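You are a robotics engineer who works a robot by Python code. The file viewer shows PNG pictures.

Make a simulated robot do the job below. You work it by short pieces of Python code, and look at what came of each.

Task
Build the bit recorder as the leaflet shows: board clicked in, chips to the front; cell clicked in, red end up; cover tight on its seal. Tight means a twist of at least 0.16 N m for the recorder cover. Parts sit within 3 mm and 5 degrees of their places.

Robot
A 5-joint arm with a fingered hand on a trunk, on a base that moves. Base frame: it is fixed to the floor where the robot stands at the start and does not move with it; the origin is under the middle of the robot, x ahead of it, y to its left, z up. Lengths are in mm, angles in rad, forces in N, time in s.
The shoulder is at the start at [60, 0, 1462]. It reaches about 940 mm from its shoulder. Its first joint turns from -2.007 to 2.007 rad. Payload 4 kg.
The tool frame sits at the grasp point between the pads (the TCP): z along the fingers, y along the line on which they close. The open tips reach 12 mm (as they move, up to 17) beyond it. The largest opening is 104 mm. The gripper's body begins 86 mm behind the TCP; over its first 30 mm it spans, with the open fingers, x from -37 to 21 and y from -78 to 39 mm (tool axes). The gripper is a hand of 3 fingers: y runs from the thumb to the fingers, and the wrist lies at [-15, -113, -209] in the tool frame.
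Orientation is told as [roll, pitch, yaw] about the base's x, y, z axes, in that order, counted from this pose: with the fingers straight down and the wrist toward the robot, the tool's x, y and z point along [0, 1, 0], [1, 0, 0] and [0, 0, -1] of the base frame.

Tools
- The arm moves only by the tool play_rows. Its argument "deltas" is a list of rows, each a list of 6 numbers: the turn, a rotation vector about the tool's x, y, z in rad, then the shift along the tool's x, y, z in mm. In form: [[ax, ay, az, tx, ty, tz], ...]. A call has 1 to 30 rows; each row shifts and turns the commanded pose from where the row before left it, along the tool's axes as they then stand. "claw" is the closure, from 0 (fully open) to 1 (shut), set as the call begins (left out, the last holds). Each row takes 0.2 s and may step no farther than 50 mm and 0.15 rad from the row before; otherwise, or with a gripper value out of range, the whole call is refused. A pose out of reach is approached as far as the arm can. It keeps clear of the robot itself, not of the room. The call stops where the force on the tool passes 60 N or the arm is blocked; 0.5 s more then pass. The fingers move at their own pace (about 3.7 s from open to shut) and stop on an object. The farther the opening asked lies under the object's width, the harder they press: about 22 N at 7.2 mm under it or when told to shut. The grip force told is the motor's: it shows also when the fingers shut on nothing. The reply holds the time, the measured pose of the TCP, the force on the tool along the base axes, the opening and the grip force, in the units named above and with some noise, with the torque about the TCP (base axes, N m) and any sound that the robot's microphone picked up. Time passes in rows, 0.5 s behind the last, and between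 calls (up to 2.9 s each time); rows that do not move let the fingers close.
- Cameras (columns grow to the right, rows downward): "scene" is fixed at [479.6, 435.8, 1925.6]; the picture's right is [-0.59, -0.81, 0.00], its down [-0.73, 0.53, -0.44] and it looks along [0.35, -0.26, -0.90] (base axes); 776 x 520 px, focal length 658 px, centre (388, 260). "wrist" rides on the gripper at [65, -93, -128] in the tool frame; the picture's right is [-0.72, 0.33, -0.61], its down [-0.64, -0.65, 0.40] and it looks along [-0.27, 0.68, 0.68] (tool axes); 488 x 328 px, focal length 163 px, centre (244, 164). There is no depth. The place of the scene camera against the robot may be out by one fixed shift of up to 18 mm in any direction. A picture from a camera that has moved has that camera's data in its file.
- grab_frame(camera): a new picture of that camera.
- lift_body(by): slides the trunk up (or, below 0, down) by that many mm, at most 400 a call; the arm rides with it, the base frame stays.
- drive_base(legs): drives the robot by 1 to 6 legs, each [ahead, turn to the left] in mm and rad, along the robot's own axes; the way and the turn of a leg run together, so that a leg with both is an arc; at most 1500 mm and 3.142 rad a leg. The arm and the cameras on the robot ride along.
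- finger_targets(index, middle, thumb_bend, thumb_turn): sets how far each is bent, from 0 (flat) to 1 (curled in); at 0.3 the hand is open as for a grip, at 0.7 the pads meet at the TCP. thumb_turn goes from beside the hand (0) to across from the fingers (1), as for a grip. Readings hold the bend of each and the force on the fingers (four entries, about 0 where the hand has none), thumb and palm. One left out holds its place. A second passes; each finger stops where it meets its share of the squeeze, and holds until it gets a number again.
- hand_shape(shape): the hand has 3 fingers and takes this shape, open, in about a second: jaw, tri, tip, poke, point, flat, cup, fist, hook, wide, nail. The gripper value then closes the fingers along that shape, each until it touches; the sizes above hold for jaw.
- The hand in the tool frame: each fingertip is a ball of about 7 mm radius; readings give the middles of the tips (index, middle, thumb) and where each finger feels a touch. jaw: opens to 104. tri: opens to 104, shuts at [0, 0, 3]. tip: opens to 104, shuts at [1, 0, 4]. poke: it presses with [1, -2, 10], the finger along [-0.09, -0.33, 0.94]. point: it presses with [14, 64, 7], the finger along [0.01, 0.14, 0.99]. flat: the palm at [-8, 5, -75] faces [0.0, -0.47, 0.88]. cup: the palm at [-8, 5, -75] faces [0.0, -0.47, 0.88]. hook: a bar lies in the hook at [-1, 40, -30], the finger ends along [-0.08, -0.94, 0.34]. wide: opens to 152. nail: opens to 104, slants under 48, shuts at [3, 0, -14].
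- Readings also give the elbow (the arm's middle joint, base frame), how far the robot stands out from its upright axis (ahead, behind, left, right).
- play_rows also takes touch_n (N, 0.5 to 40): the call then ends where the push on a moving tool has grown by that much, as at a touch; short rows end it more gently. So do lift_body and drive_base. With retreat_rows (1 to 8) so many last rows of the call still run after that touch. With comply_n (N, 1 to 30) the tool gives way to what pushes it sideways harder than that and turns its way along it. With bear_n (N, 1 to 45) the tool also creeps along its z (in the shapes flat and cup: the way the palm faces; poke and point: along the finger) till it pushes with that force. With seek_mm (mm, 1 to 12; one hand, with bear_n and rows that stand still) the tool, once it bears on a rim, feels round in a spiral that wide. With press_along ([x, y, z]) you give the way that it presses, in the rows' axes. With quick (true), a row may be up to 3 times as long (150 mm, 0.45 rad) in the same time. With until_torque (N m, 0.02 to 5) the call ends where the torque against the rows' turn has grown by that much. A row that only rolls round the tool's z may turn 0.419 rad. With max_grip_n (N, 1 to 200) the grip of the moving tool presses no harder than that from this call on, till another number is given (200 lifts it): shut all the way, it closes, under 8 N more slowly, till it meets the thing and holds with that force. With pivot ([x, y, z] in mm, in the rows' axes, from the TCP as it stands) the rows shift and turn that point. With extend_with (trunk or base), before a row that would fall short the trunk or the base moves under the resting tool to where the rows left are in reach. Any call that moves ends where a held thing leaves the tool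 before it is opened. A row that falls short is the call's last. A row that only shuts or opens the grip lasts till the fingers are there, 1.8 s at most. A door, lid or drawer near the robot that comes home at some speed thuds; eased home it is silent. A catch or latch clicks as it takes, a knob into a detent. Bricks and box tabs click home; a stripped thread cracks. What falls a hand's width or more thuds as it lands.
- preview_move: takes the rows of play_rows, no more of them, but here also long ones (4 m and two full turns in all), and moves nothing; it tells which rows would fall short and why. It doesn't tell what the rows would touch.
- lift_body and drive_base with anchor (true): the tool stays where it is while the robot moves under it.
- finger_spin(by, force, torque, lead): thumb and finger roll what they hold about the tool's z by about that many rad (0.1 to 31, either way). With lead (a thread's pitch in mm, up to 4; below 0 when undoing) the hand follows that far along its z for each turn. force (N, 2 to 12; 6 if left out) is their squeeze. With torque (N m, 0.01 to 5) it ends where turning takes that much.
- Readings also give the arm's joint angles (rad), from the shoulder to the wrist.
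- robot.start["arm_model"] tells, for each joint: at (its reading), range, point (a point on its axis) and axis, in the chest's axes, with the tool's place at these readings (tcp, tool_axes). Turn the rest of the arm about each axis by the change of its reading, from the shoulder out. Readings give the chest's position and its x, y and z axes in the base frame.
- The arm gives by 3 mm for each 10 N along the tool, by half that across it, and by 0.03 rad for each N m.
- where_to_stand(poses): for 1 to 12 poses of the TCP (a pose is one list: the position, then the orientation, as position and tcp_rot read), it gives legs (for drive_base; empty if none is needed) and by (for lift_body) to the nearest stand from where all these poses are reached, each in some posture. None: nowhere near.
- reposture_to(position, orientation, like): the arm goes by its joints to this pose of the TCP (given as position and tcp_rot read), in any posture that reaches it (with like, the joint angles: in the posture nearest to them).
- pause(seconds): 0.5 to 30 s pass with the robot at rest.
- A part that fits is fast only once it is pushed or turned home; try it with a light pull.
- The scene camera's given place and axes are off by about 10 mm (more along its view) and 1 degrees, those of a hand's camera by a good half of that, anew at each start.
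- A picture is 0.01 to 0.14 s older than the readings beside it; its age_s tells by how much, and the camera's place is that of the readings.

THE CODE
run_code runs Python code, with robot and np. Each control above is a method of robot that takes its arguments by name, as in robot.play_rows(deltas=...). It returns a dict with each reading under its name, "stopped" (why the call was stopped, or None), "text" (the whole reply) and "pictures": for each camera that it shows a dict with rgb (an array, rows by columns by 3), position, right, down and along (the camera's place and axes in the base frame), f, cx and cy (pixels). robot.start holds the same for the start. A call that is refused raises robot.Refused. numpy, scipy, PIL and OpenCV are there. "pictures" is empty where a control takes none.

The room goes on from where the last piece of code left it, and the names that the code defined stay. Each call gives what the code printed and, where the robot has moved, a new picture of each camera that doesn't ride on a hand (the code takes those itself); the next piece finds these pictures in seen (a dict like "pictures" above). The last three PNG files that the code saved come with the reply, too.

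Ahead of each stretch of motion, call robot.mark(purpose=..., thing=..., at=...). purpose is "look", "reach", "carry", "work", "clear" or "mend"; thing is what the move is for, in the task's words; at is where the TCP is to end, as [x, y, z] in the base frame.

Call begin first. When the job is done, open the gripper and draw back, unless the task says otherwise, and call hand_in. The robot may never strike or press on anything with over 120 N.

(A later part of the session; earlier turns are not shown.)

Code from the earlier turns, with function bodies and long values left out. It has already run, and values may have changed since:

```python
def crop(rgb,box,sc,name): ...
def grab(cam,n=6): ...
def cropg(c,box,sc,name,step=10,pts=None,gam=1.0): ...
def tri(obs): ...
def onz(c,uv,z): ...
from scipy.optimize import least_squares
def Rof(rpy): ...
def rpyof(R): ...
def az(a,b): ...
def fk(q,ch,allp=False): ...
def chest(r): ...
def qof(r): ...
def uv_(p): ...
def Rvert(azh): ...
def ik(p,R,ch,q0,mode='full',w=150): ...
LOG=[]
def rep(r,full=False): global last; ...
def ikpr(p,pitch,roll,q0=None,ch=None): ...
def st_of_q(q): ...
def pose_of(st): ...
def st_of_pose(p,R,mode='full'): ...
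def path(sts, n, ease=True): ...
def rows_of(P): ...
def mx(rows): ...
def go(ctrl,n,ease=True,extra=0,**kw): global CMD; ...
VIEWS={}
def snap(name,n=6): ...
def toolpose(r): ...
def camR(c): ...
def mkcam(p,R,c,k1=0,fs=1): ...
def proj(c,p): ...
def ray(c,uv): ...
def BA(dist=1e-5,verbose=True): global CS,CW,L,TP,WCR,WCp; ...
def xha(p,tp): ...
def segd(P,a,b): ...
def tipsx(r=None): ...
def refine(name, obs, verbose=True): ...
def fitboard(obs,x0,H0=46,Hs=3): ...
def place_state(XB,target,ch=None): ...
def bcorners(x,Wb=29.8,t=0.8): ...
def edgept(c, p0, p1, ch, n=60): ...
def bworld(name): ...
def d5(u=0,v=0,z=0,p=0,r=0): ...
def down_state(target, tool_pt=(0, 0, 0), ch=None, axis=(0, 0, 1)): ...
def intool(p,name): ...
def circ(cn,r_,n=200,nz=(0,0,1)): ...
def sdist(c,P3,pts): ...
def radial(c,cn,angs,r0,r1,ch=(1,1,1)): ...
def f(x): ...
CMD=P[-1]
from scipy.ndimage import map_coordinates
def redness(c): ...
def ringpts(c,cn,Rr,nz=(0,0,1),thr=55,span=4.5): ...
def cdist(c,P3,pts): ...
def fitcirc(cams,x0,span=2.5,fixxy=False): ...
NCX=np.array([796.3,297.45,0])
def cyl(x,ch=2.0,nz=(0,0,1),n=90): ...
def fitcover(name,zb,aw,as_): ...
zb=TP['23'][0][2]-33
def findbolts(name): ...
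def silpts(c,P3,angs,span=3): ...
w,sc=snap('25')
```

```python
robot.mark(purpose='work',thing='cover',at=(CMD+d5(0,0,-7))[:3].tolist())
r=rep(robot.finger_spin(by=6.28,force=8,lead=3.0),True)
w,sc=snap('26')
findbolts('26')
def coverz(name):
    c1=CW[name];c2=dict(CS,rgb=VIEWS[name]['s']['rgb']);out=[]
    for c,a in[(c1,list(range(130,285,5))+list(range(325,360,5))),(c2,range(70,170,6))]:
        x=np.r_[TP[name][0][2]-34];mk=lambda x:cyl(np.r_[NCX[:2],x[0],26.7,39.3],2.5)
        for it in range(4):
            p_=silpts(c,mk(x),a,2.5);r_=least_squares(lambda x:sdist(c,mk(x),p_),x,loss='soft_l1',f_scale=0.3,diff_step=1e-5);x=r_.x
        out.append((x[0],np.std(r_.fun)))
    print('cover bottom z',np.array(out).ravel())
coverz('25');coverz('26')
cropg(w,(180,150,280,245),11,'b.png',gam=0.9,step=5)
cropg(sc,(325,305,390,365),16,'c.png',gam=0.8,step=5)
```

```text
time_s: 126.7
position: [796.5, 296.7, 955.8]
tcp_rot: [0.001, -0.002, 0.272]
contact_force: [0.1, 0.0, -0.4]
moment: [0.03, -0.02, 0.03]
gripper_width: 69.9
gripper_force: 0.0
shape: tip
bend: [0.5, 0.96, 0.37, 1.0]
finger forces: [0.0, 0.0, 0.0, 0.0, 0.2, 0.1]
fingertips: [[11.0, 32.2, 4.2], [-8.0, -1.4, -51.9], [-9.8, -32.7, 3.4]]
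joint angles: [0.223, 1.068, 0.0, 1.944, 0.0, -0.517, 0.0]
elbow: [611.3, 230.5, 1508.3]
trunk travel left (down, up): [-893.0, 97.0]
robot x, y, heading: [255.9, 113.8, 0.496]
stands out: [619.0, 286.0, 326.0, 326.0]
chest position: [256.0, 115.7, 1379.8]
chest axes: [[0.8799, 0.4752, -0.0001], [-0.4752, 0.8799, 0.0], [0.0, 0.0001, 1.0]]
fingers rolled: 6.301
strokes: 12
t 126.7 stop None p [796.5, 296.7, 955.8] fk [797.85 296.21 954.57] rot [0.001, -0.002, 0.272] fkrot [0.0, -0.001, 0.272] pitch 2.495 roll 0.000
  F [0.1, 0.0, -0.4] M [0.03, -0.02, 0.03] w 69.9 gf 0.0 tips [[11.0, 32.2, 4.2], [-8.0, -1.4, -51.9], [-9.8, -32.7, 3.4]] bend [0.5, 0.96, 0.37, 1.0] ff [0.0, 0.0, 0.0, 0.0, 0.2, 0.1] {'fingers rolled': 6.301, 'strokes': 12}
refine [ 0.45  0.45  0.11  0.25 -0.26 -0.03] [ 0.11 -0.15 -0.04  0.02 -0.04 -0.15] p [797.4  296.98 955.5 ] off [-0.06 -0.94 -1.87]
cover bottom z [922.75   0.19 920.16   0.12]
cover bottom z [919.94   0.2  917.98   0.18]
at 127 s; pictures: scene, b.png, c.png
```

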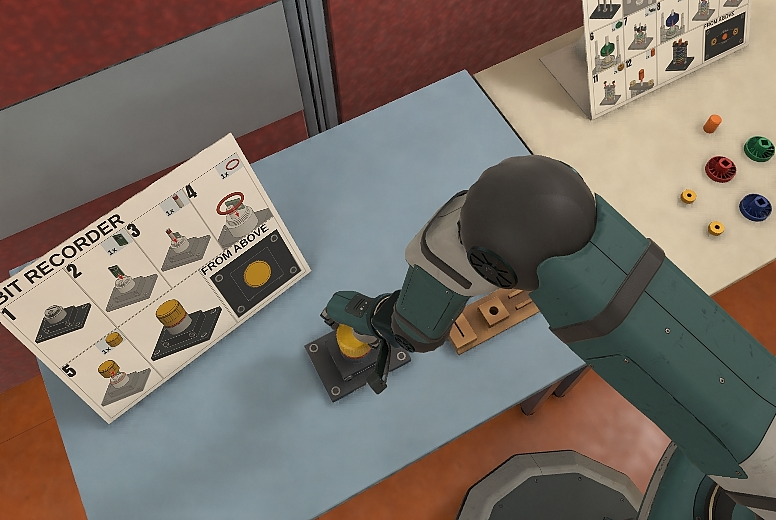

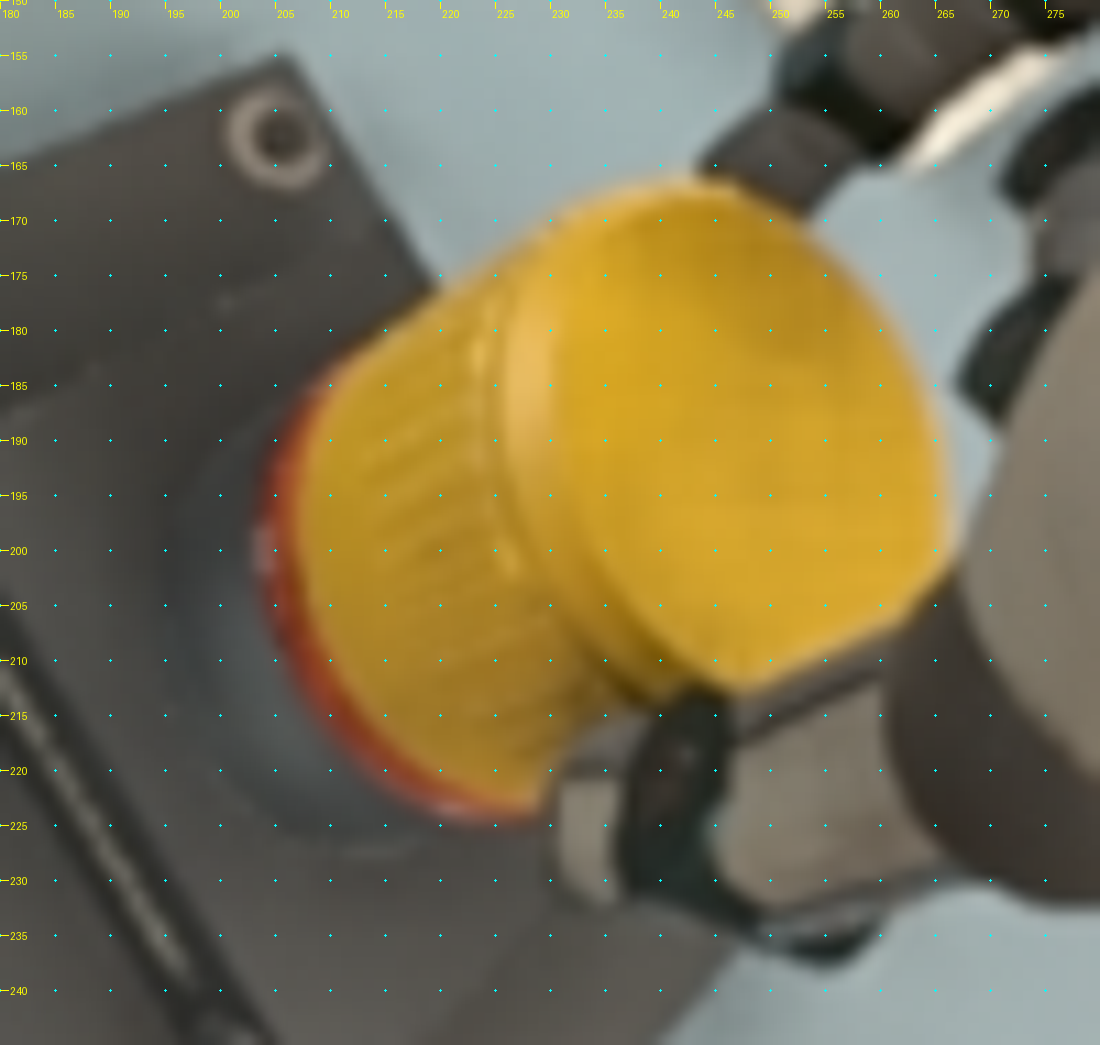

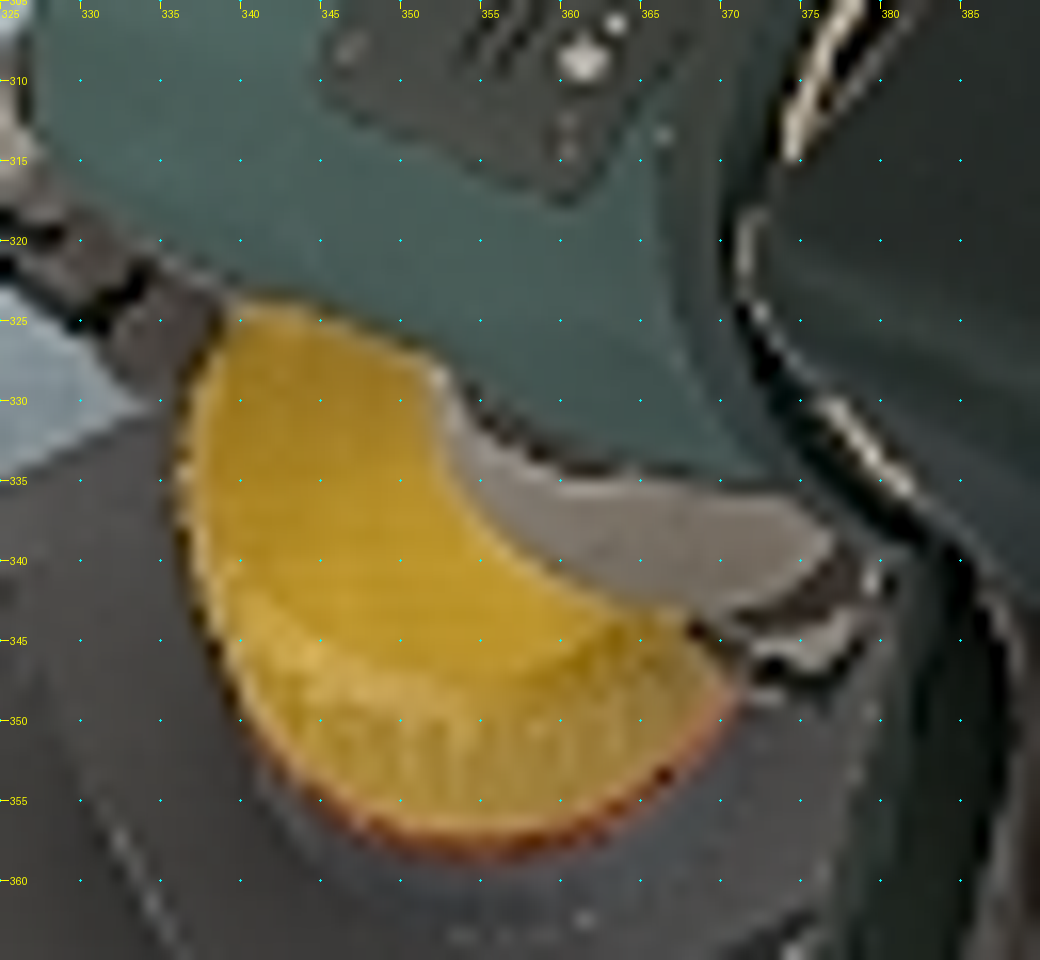

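```python
r=rep(robot.finger_spin(by=11,force=12,torque=0.23,lead=3.0),True)
w,sc=snap('27')
findbolts('27');coverz('27')
cropg(w,(180,150,280,245),11,'b.png',gam=0.9,step=5)
cropg(sc,(325,305,390,365),16,'c.png',gam=0.8,step=5)
```

```text
time_s: 157.0
position: [797.9, 296.6, 951.9]
tcp_rot: [0.001, -0.002, 0.272]
contact_force: [-0.2, -0.4, -0.6]
mean force: [-0.49, 0.21, -0.07]
moment: [0.0, 0.04, 0.0]
gripper_width: 55.1
gripper_force: 0.0
shape: tip
bend: [0.49, 0.95, 0.48, 0.99]
finger forces: [0.1, 0.0, 0.0, 0.0, 0.1, 0.0]
fingertips: [[-0.9, 33.7, 3.4], [-8.7, -4.0, -51.4], [0.8, -37.6, 2.2]]
joint angles: [0.223, 1.08, 0.0, 1.936, 0.0, -0.522, 0.0]
elbow: [612.9, 231.9, 1509.1]
trunk travel left (down, up): [-893.0, 97.0]
robot x, y, heading: [255.9, 113.8, 0.494]
stands out: [617.0, 286.0, 326.0, 326.0]
chest position: [255.4, 116.4, 1379.7]
chest axes: [[0.8801, 0.4747, 0.0], [-0.4747, 0.8801, 0.0001], [0.0001, -0.0001, 1.0]]
fingers rolled: 8.395
strokes: 14
stopped: the twist at the wrist rose to the torque asked for
t 157.0 stop the twist at the wrist rose to the torque asked for p [797.9, 296.6, 951.9] fk [797.69 296.79 950.48] rot [0.001, -0.002, 0.272] fkrot [0.0, -0.002, 0.272] pitch 2.494 roll 0.000
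  F [-0.2, -0.4, -0.6] M [0.0, 0.04, 0.0] w 55.1 gf 0.0 tips [[-0.9, 33.7, 3.4], [-8.7, -4.0, -51.4], [0.8, -37.6, 2.2]] bend [0.49, 0.95, 0.48, 0.99] ff [0.1, 0.0, 0.0, 0.0, 0.1, 0.0] {'mean force': [-0.49, 0.21, -0.07], 'fingers rolled': 8.395, 'strokes': 14}
refine [-0.24 -0.23 -0.13 -0.08  0.03 -0.04] [ 0.14  0.02 -0.04  0.13 -0.1  -0.01] p [797.59 296.44 951.29] off [ 0.13 -1.49 -6.08]
cover bottom z [917.07   0.18 915.29   0.14]
at 157 s; pictures: scene, b.png, c.png
```

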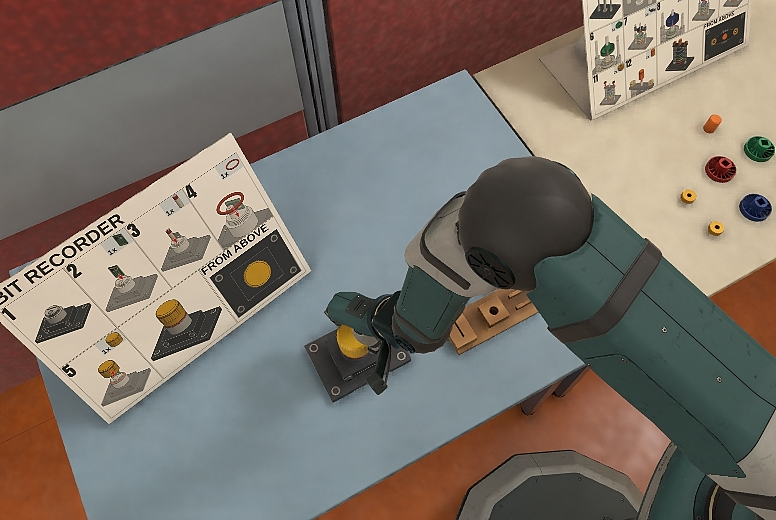

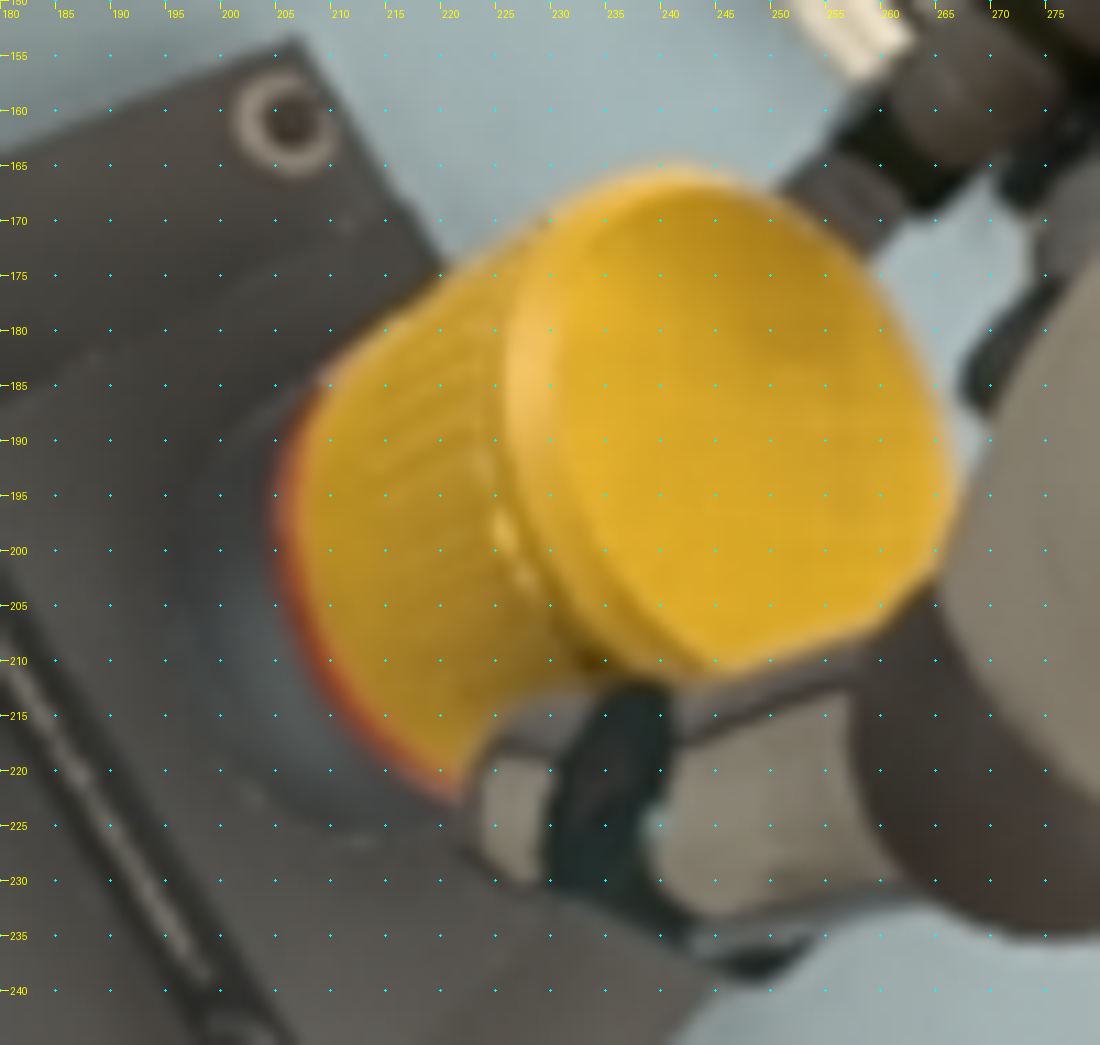

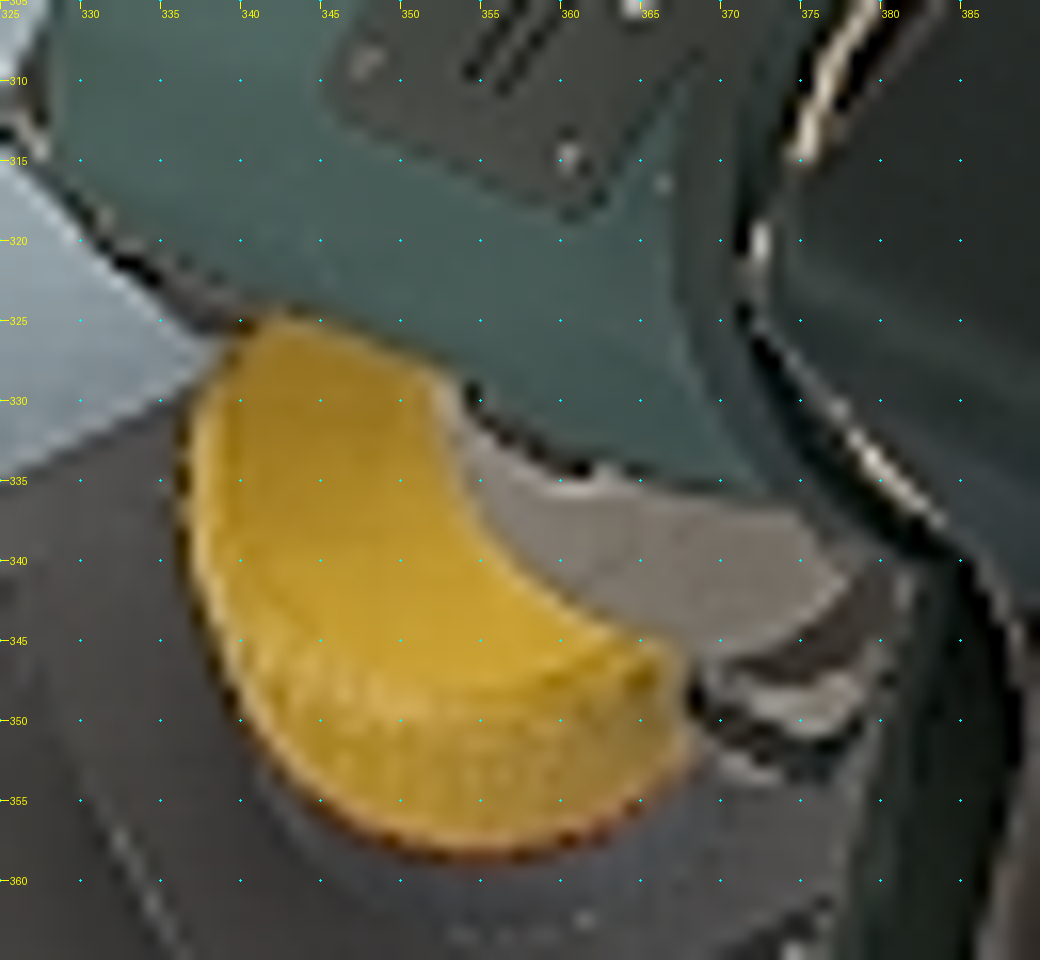

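```python
r=rep(robot.finger_spin(by=1.0,force=12,torque=0.27),True)
w,sc=snap('28')
findbolts('28');coverz('28')
cropg(VIEWS['27']['w'],(198,160,272,228),12,'a.png',gam=0.9,step=5)
cropg(w,(198,160,272,228),12,'b.png',gam=0.9,step=5)
```

```text
time_s: 162.3
position: [797.8, 296.9, 951.9]
tcp_rot: [0.001, -0.002, 0.272]
contact_force: [0.0, 0.3, -0.1]
mean force: [0.31, -0.52, 0.02]
moment: [0.0, 0.03, 0.02]
gripper_width: 55.1
gripper_force: 0.0
shape: tip
bend: [0.48, 0.95, 0.49, 0.99]
finger forces: [0.0, 0.0, 0.0, 0.0, 0.0, 0.0]
fingertips: [[-0.9, 33.7, 3.4], [-9.2, -2.9, -51.2], [1.1, -36.0, 2.7]]
joint angles: [0.223, 1.08, 0.0, 1.937, 0.0, -0.522, 0.0]
elbow: [612.9, 231.9, 1509.1]
trunk travel left (down, up): [-893.0, 97.0]
robot x, y, heading: [255.9, 113.8, 0.496]
stands out: [617.0, 286.0, 326.0, 326.0]
chest position: [255.3, 116.5, 1379.7]
chest axes: [[0.8799, 0.4751, 0.0], [-0.4751, 0.8799, 0.0], [0.0, 0.0, 1.0]]
fingers rolled: 0.349
strokes: 1
stopped: the twist at the wrist rose to the torque asked for
t 162.3 stop the twist at the wrist rose to the torque asked for p [797.8, 296.9, 951.9] fk [797.   296.94 950.3 ] rot [0.001, -0.002, 0.272] fkrot [0.0, -0.001, 0.272] pitch 2.495 roll 0.000
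  F [0.0, 0.3, -0.1] M [0.0, 0.03, 0.02] w 55.1 gf 0.0 tips [[-0.9, 33.7, 3.4], [-9.2, -2.9, -51.2], [1.1, -36.0, 2.7]] bend [0.48, 0.95, 0.49, 0.99] ff [0.0, 0.0, 0.0, 0.0, 0.0, 0.0] {'mean force': [0.31, -0.52, 0.02], 'fingers rolled': 0.349, 'strokes': 1}
refine [-0.11 -0.16 -0.09 -0.08 -0.    0.05] [ 0.12  0.04 -0.08  0.12 -0.01 -0.06] p [797.43 296.75 951.28] off [-0.03 -1.17 -6.1 ]
cover bottom z [917.06   0.2  915.33   0.15]
at 162 s; pictures: scene, a.png, b.png
```

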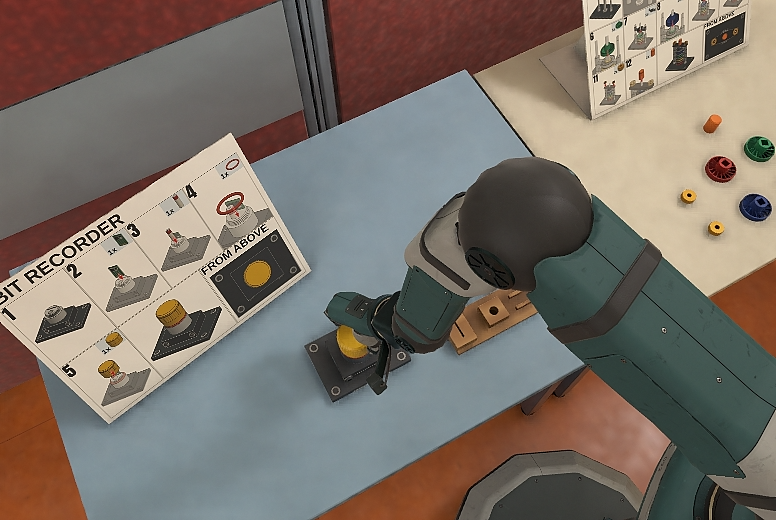

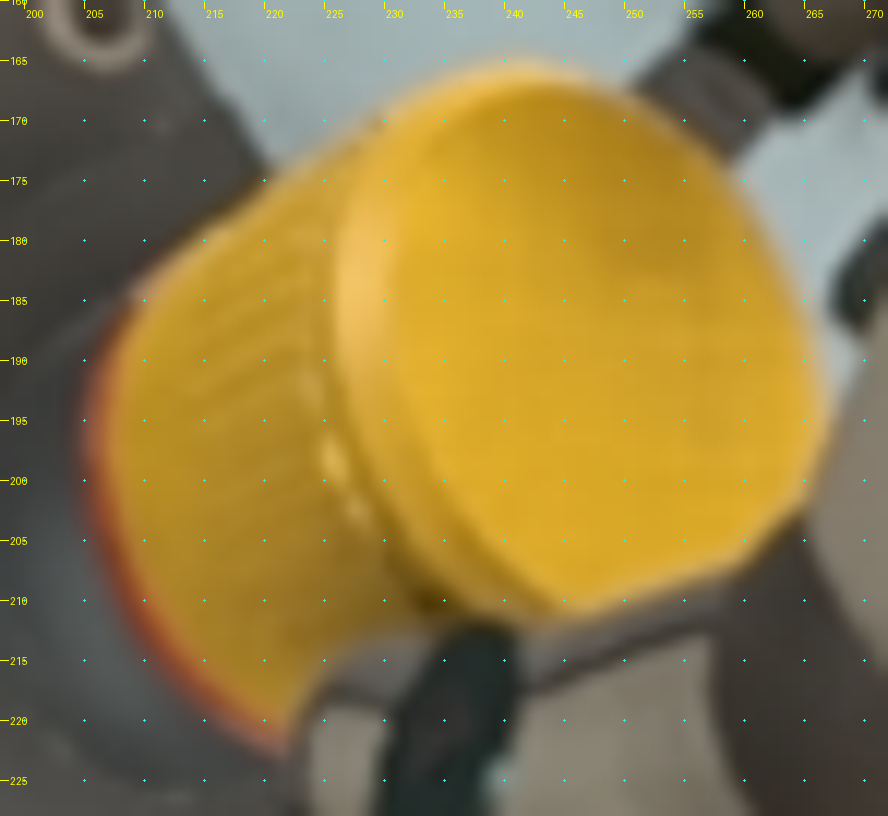

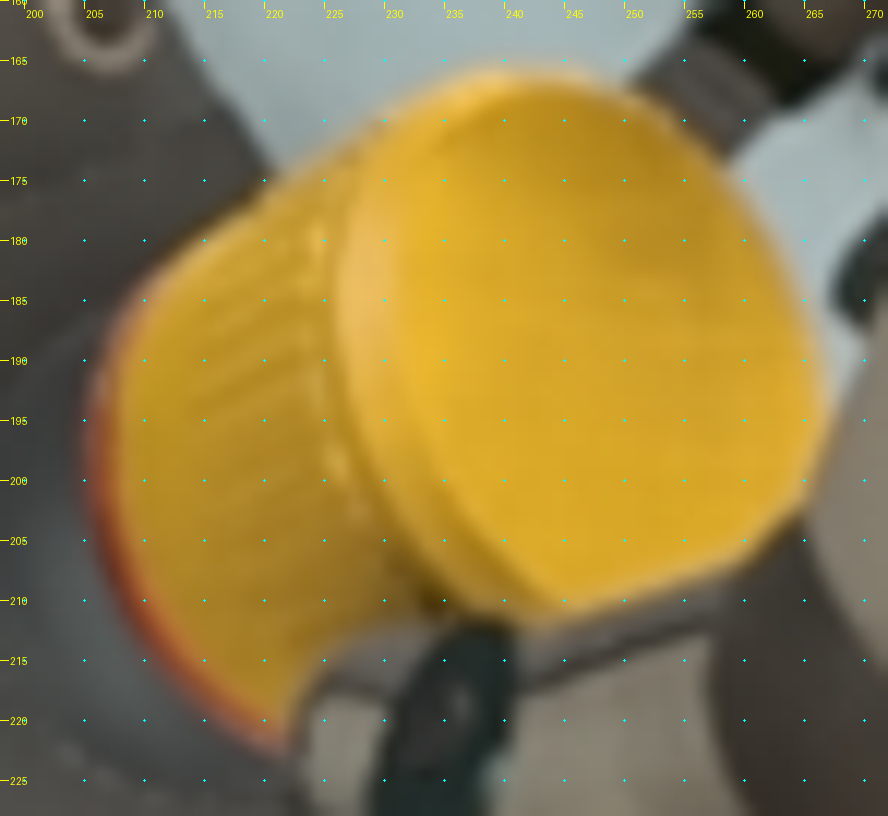

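```python
CMD=st_of_q(qof(last))
goal=CMD+d5(-110,-90,110)
robot.mark(purpose='clear',thing='cover',at=goal[:3].tolist())
r=go([CMD+d5(0,0,75),goal],12,claw=0.0)
w,sc=snap('29')
cropg(w,(120,60,340,260),5,'a.png',gam=0.9,step=0)
cropg(sc,(295,295,420,410),9,'b.png',gam=0.9,step=0)
print([l.get('heard') for l in LOG if l.get('heard')])
```

```text
t 165.2 stop None p [675.8, 222.4, 1062.1] fk [ 676.03  223.3  1060.31] rot [-0.002, -0.005, 0.171] fkrot [-0.001, -0.005, 0.172] pitch 2.491 roll -0.002
  F [-0.3, 0.5, -0.1] M [-0.04, 0.0, -0.01] w 91.8 gf 0.0 tips [[0.2, 58.6, 1.8], [-9.0, -4.0, -46.5], [-0.4, -59.6, 1.4]] bend [0.32, 0.93, 0.33, 0.97] ff [0.1, 0.0, 0.1, 0.0, 0.0, 0.0] {"joints allow a turn about the tool's z of": [0.0, 0.0]}
  cmd [ 675.85  223.17 1060.6     2.5     0.  ]
['snap', 'snap']
at 169 s; pictures: scene, a.png, b.png
```

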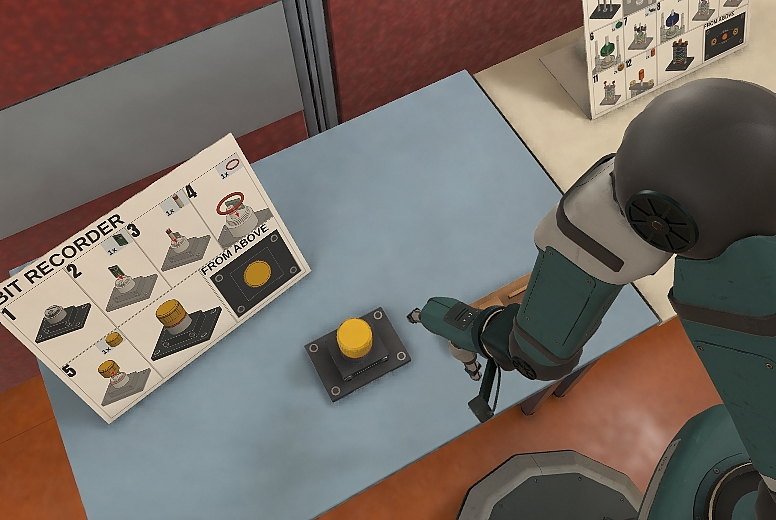

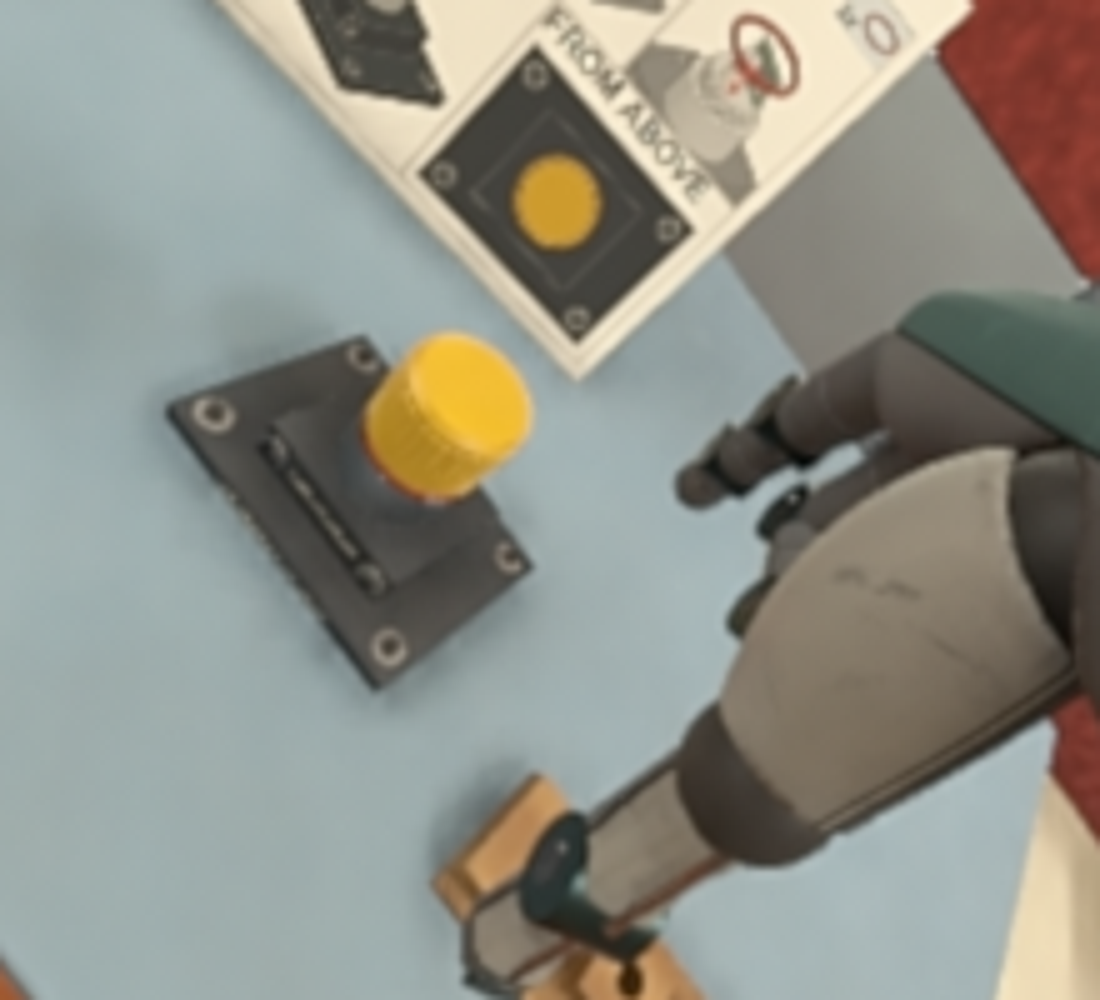

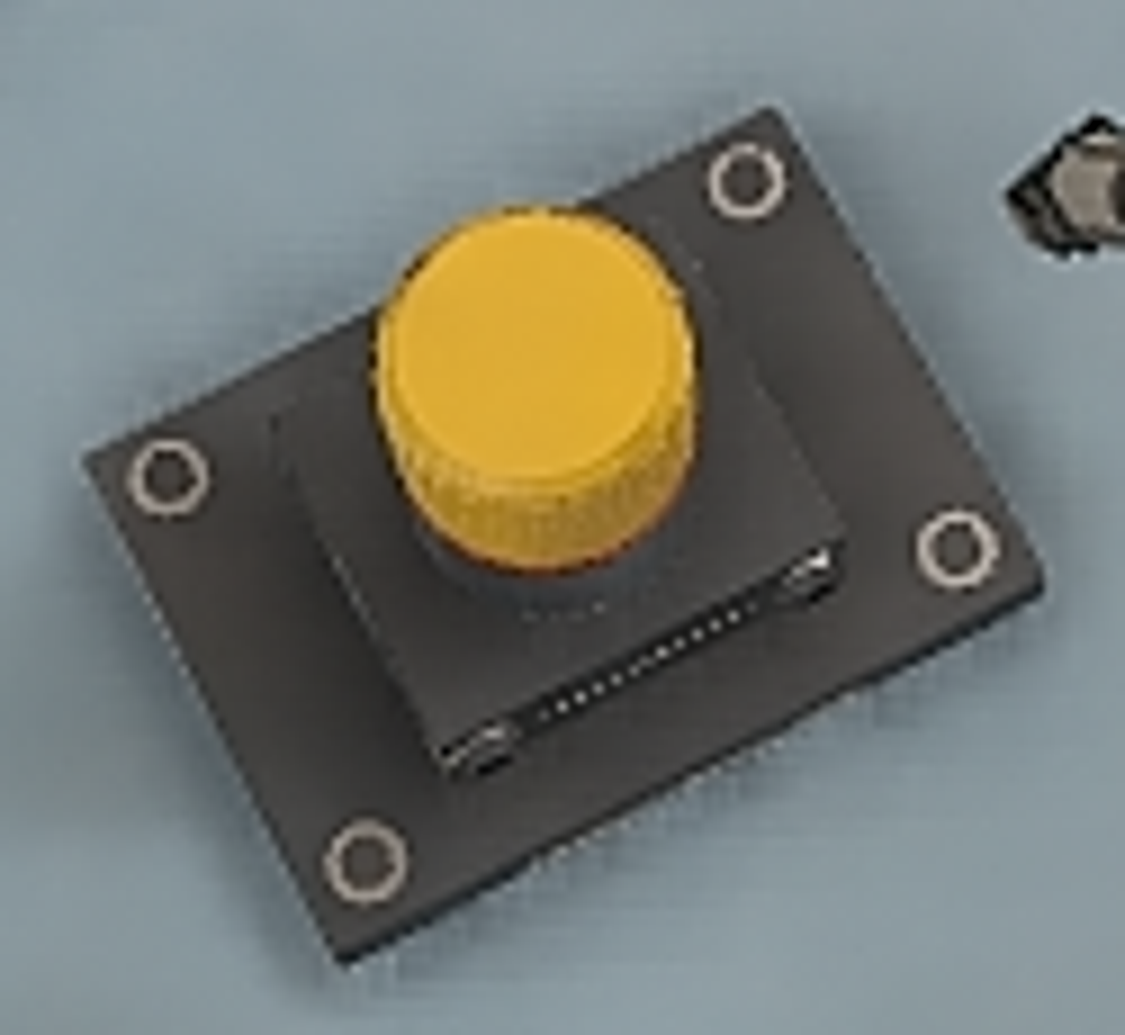

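Request:
hand_in()

```text
Handed in.
```

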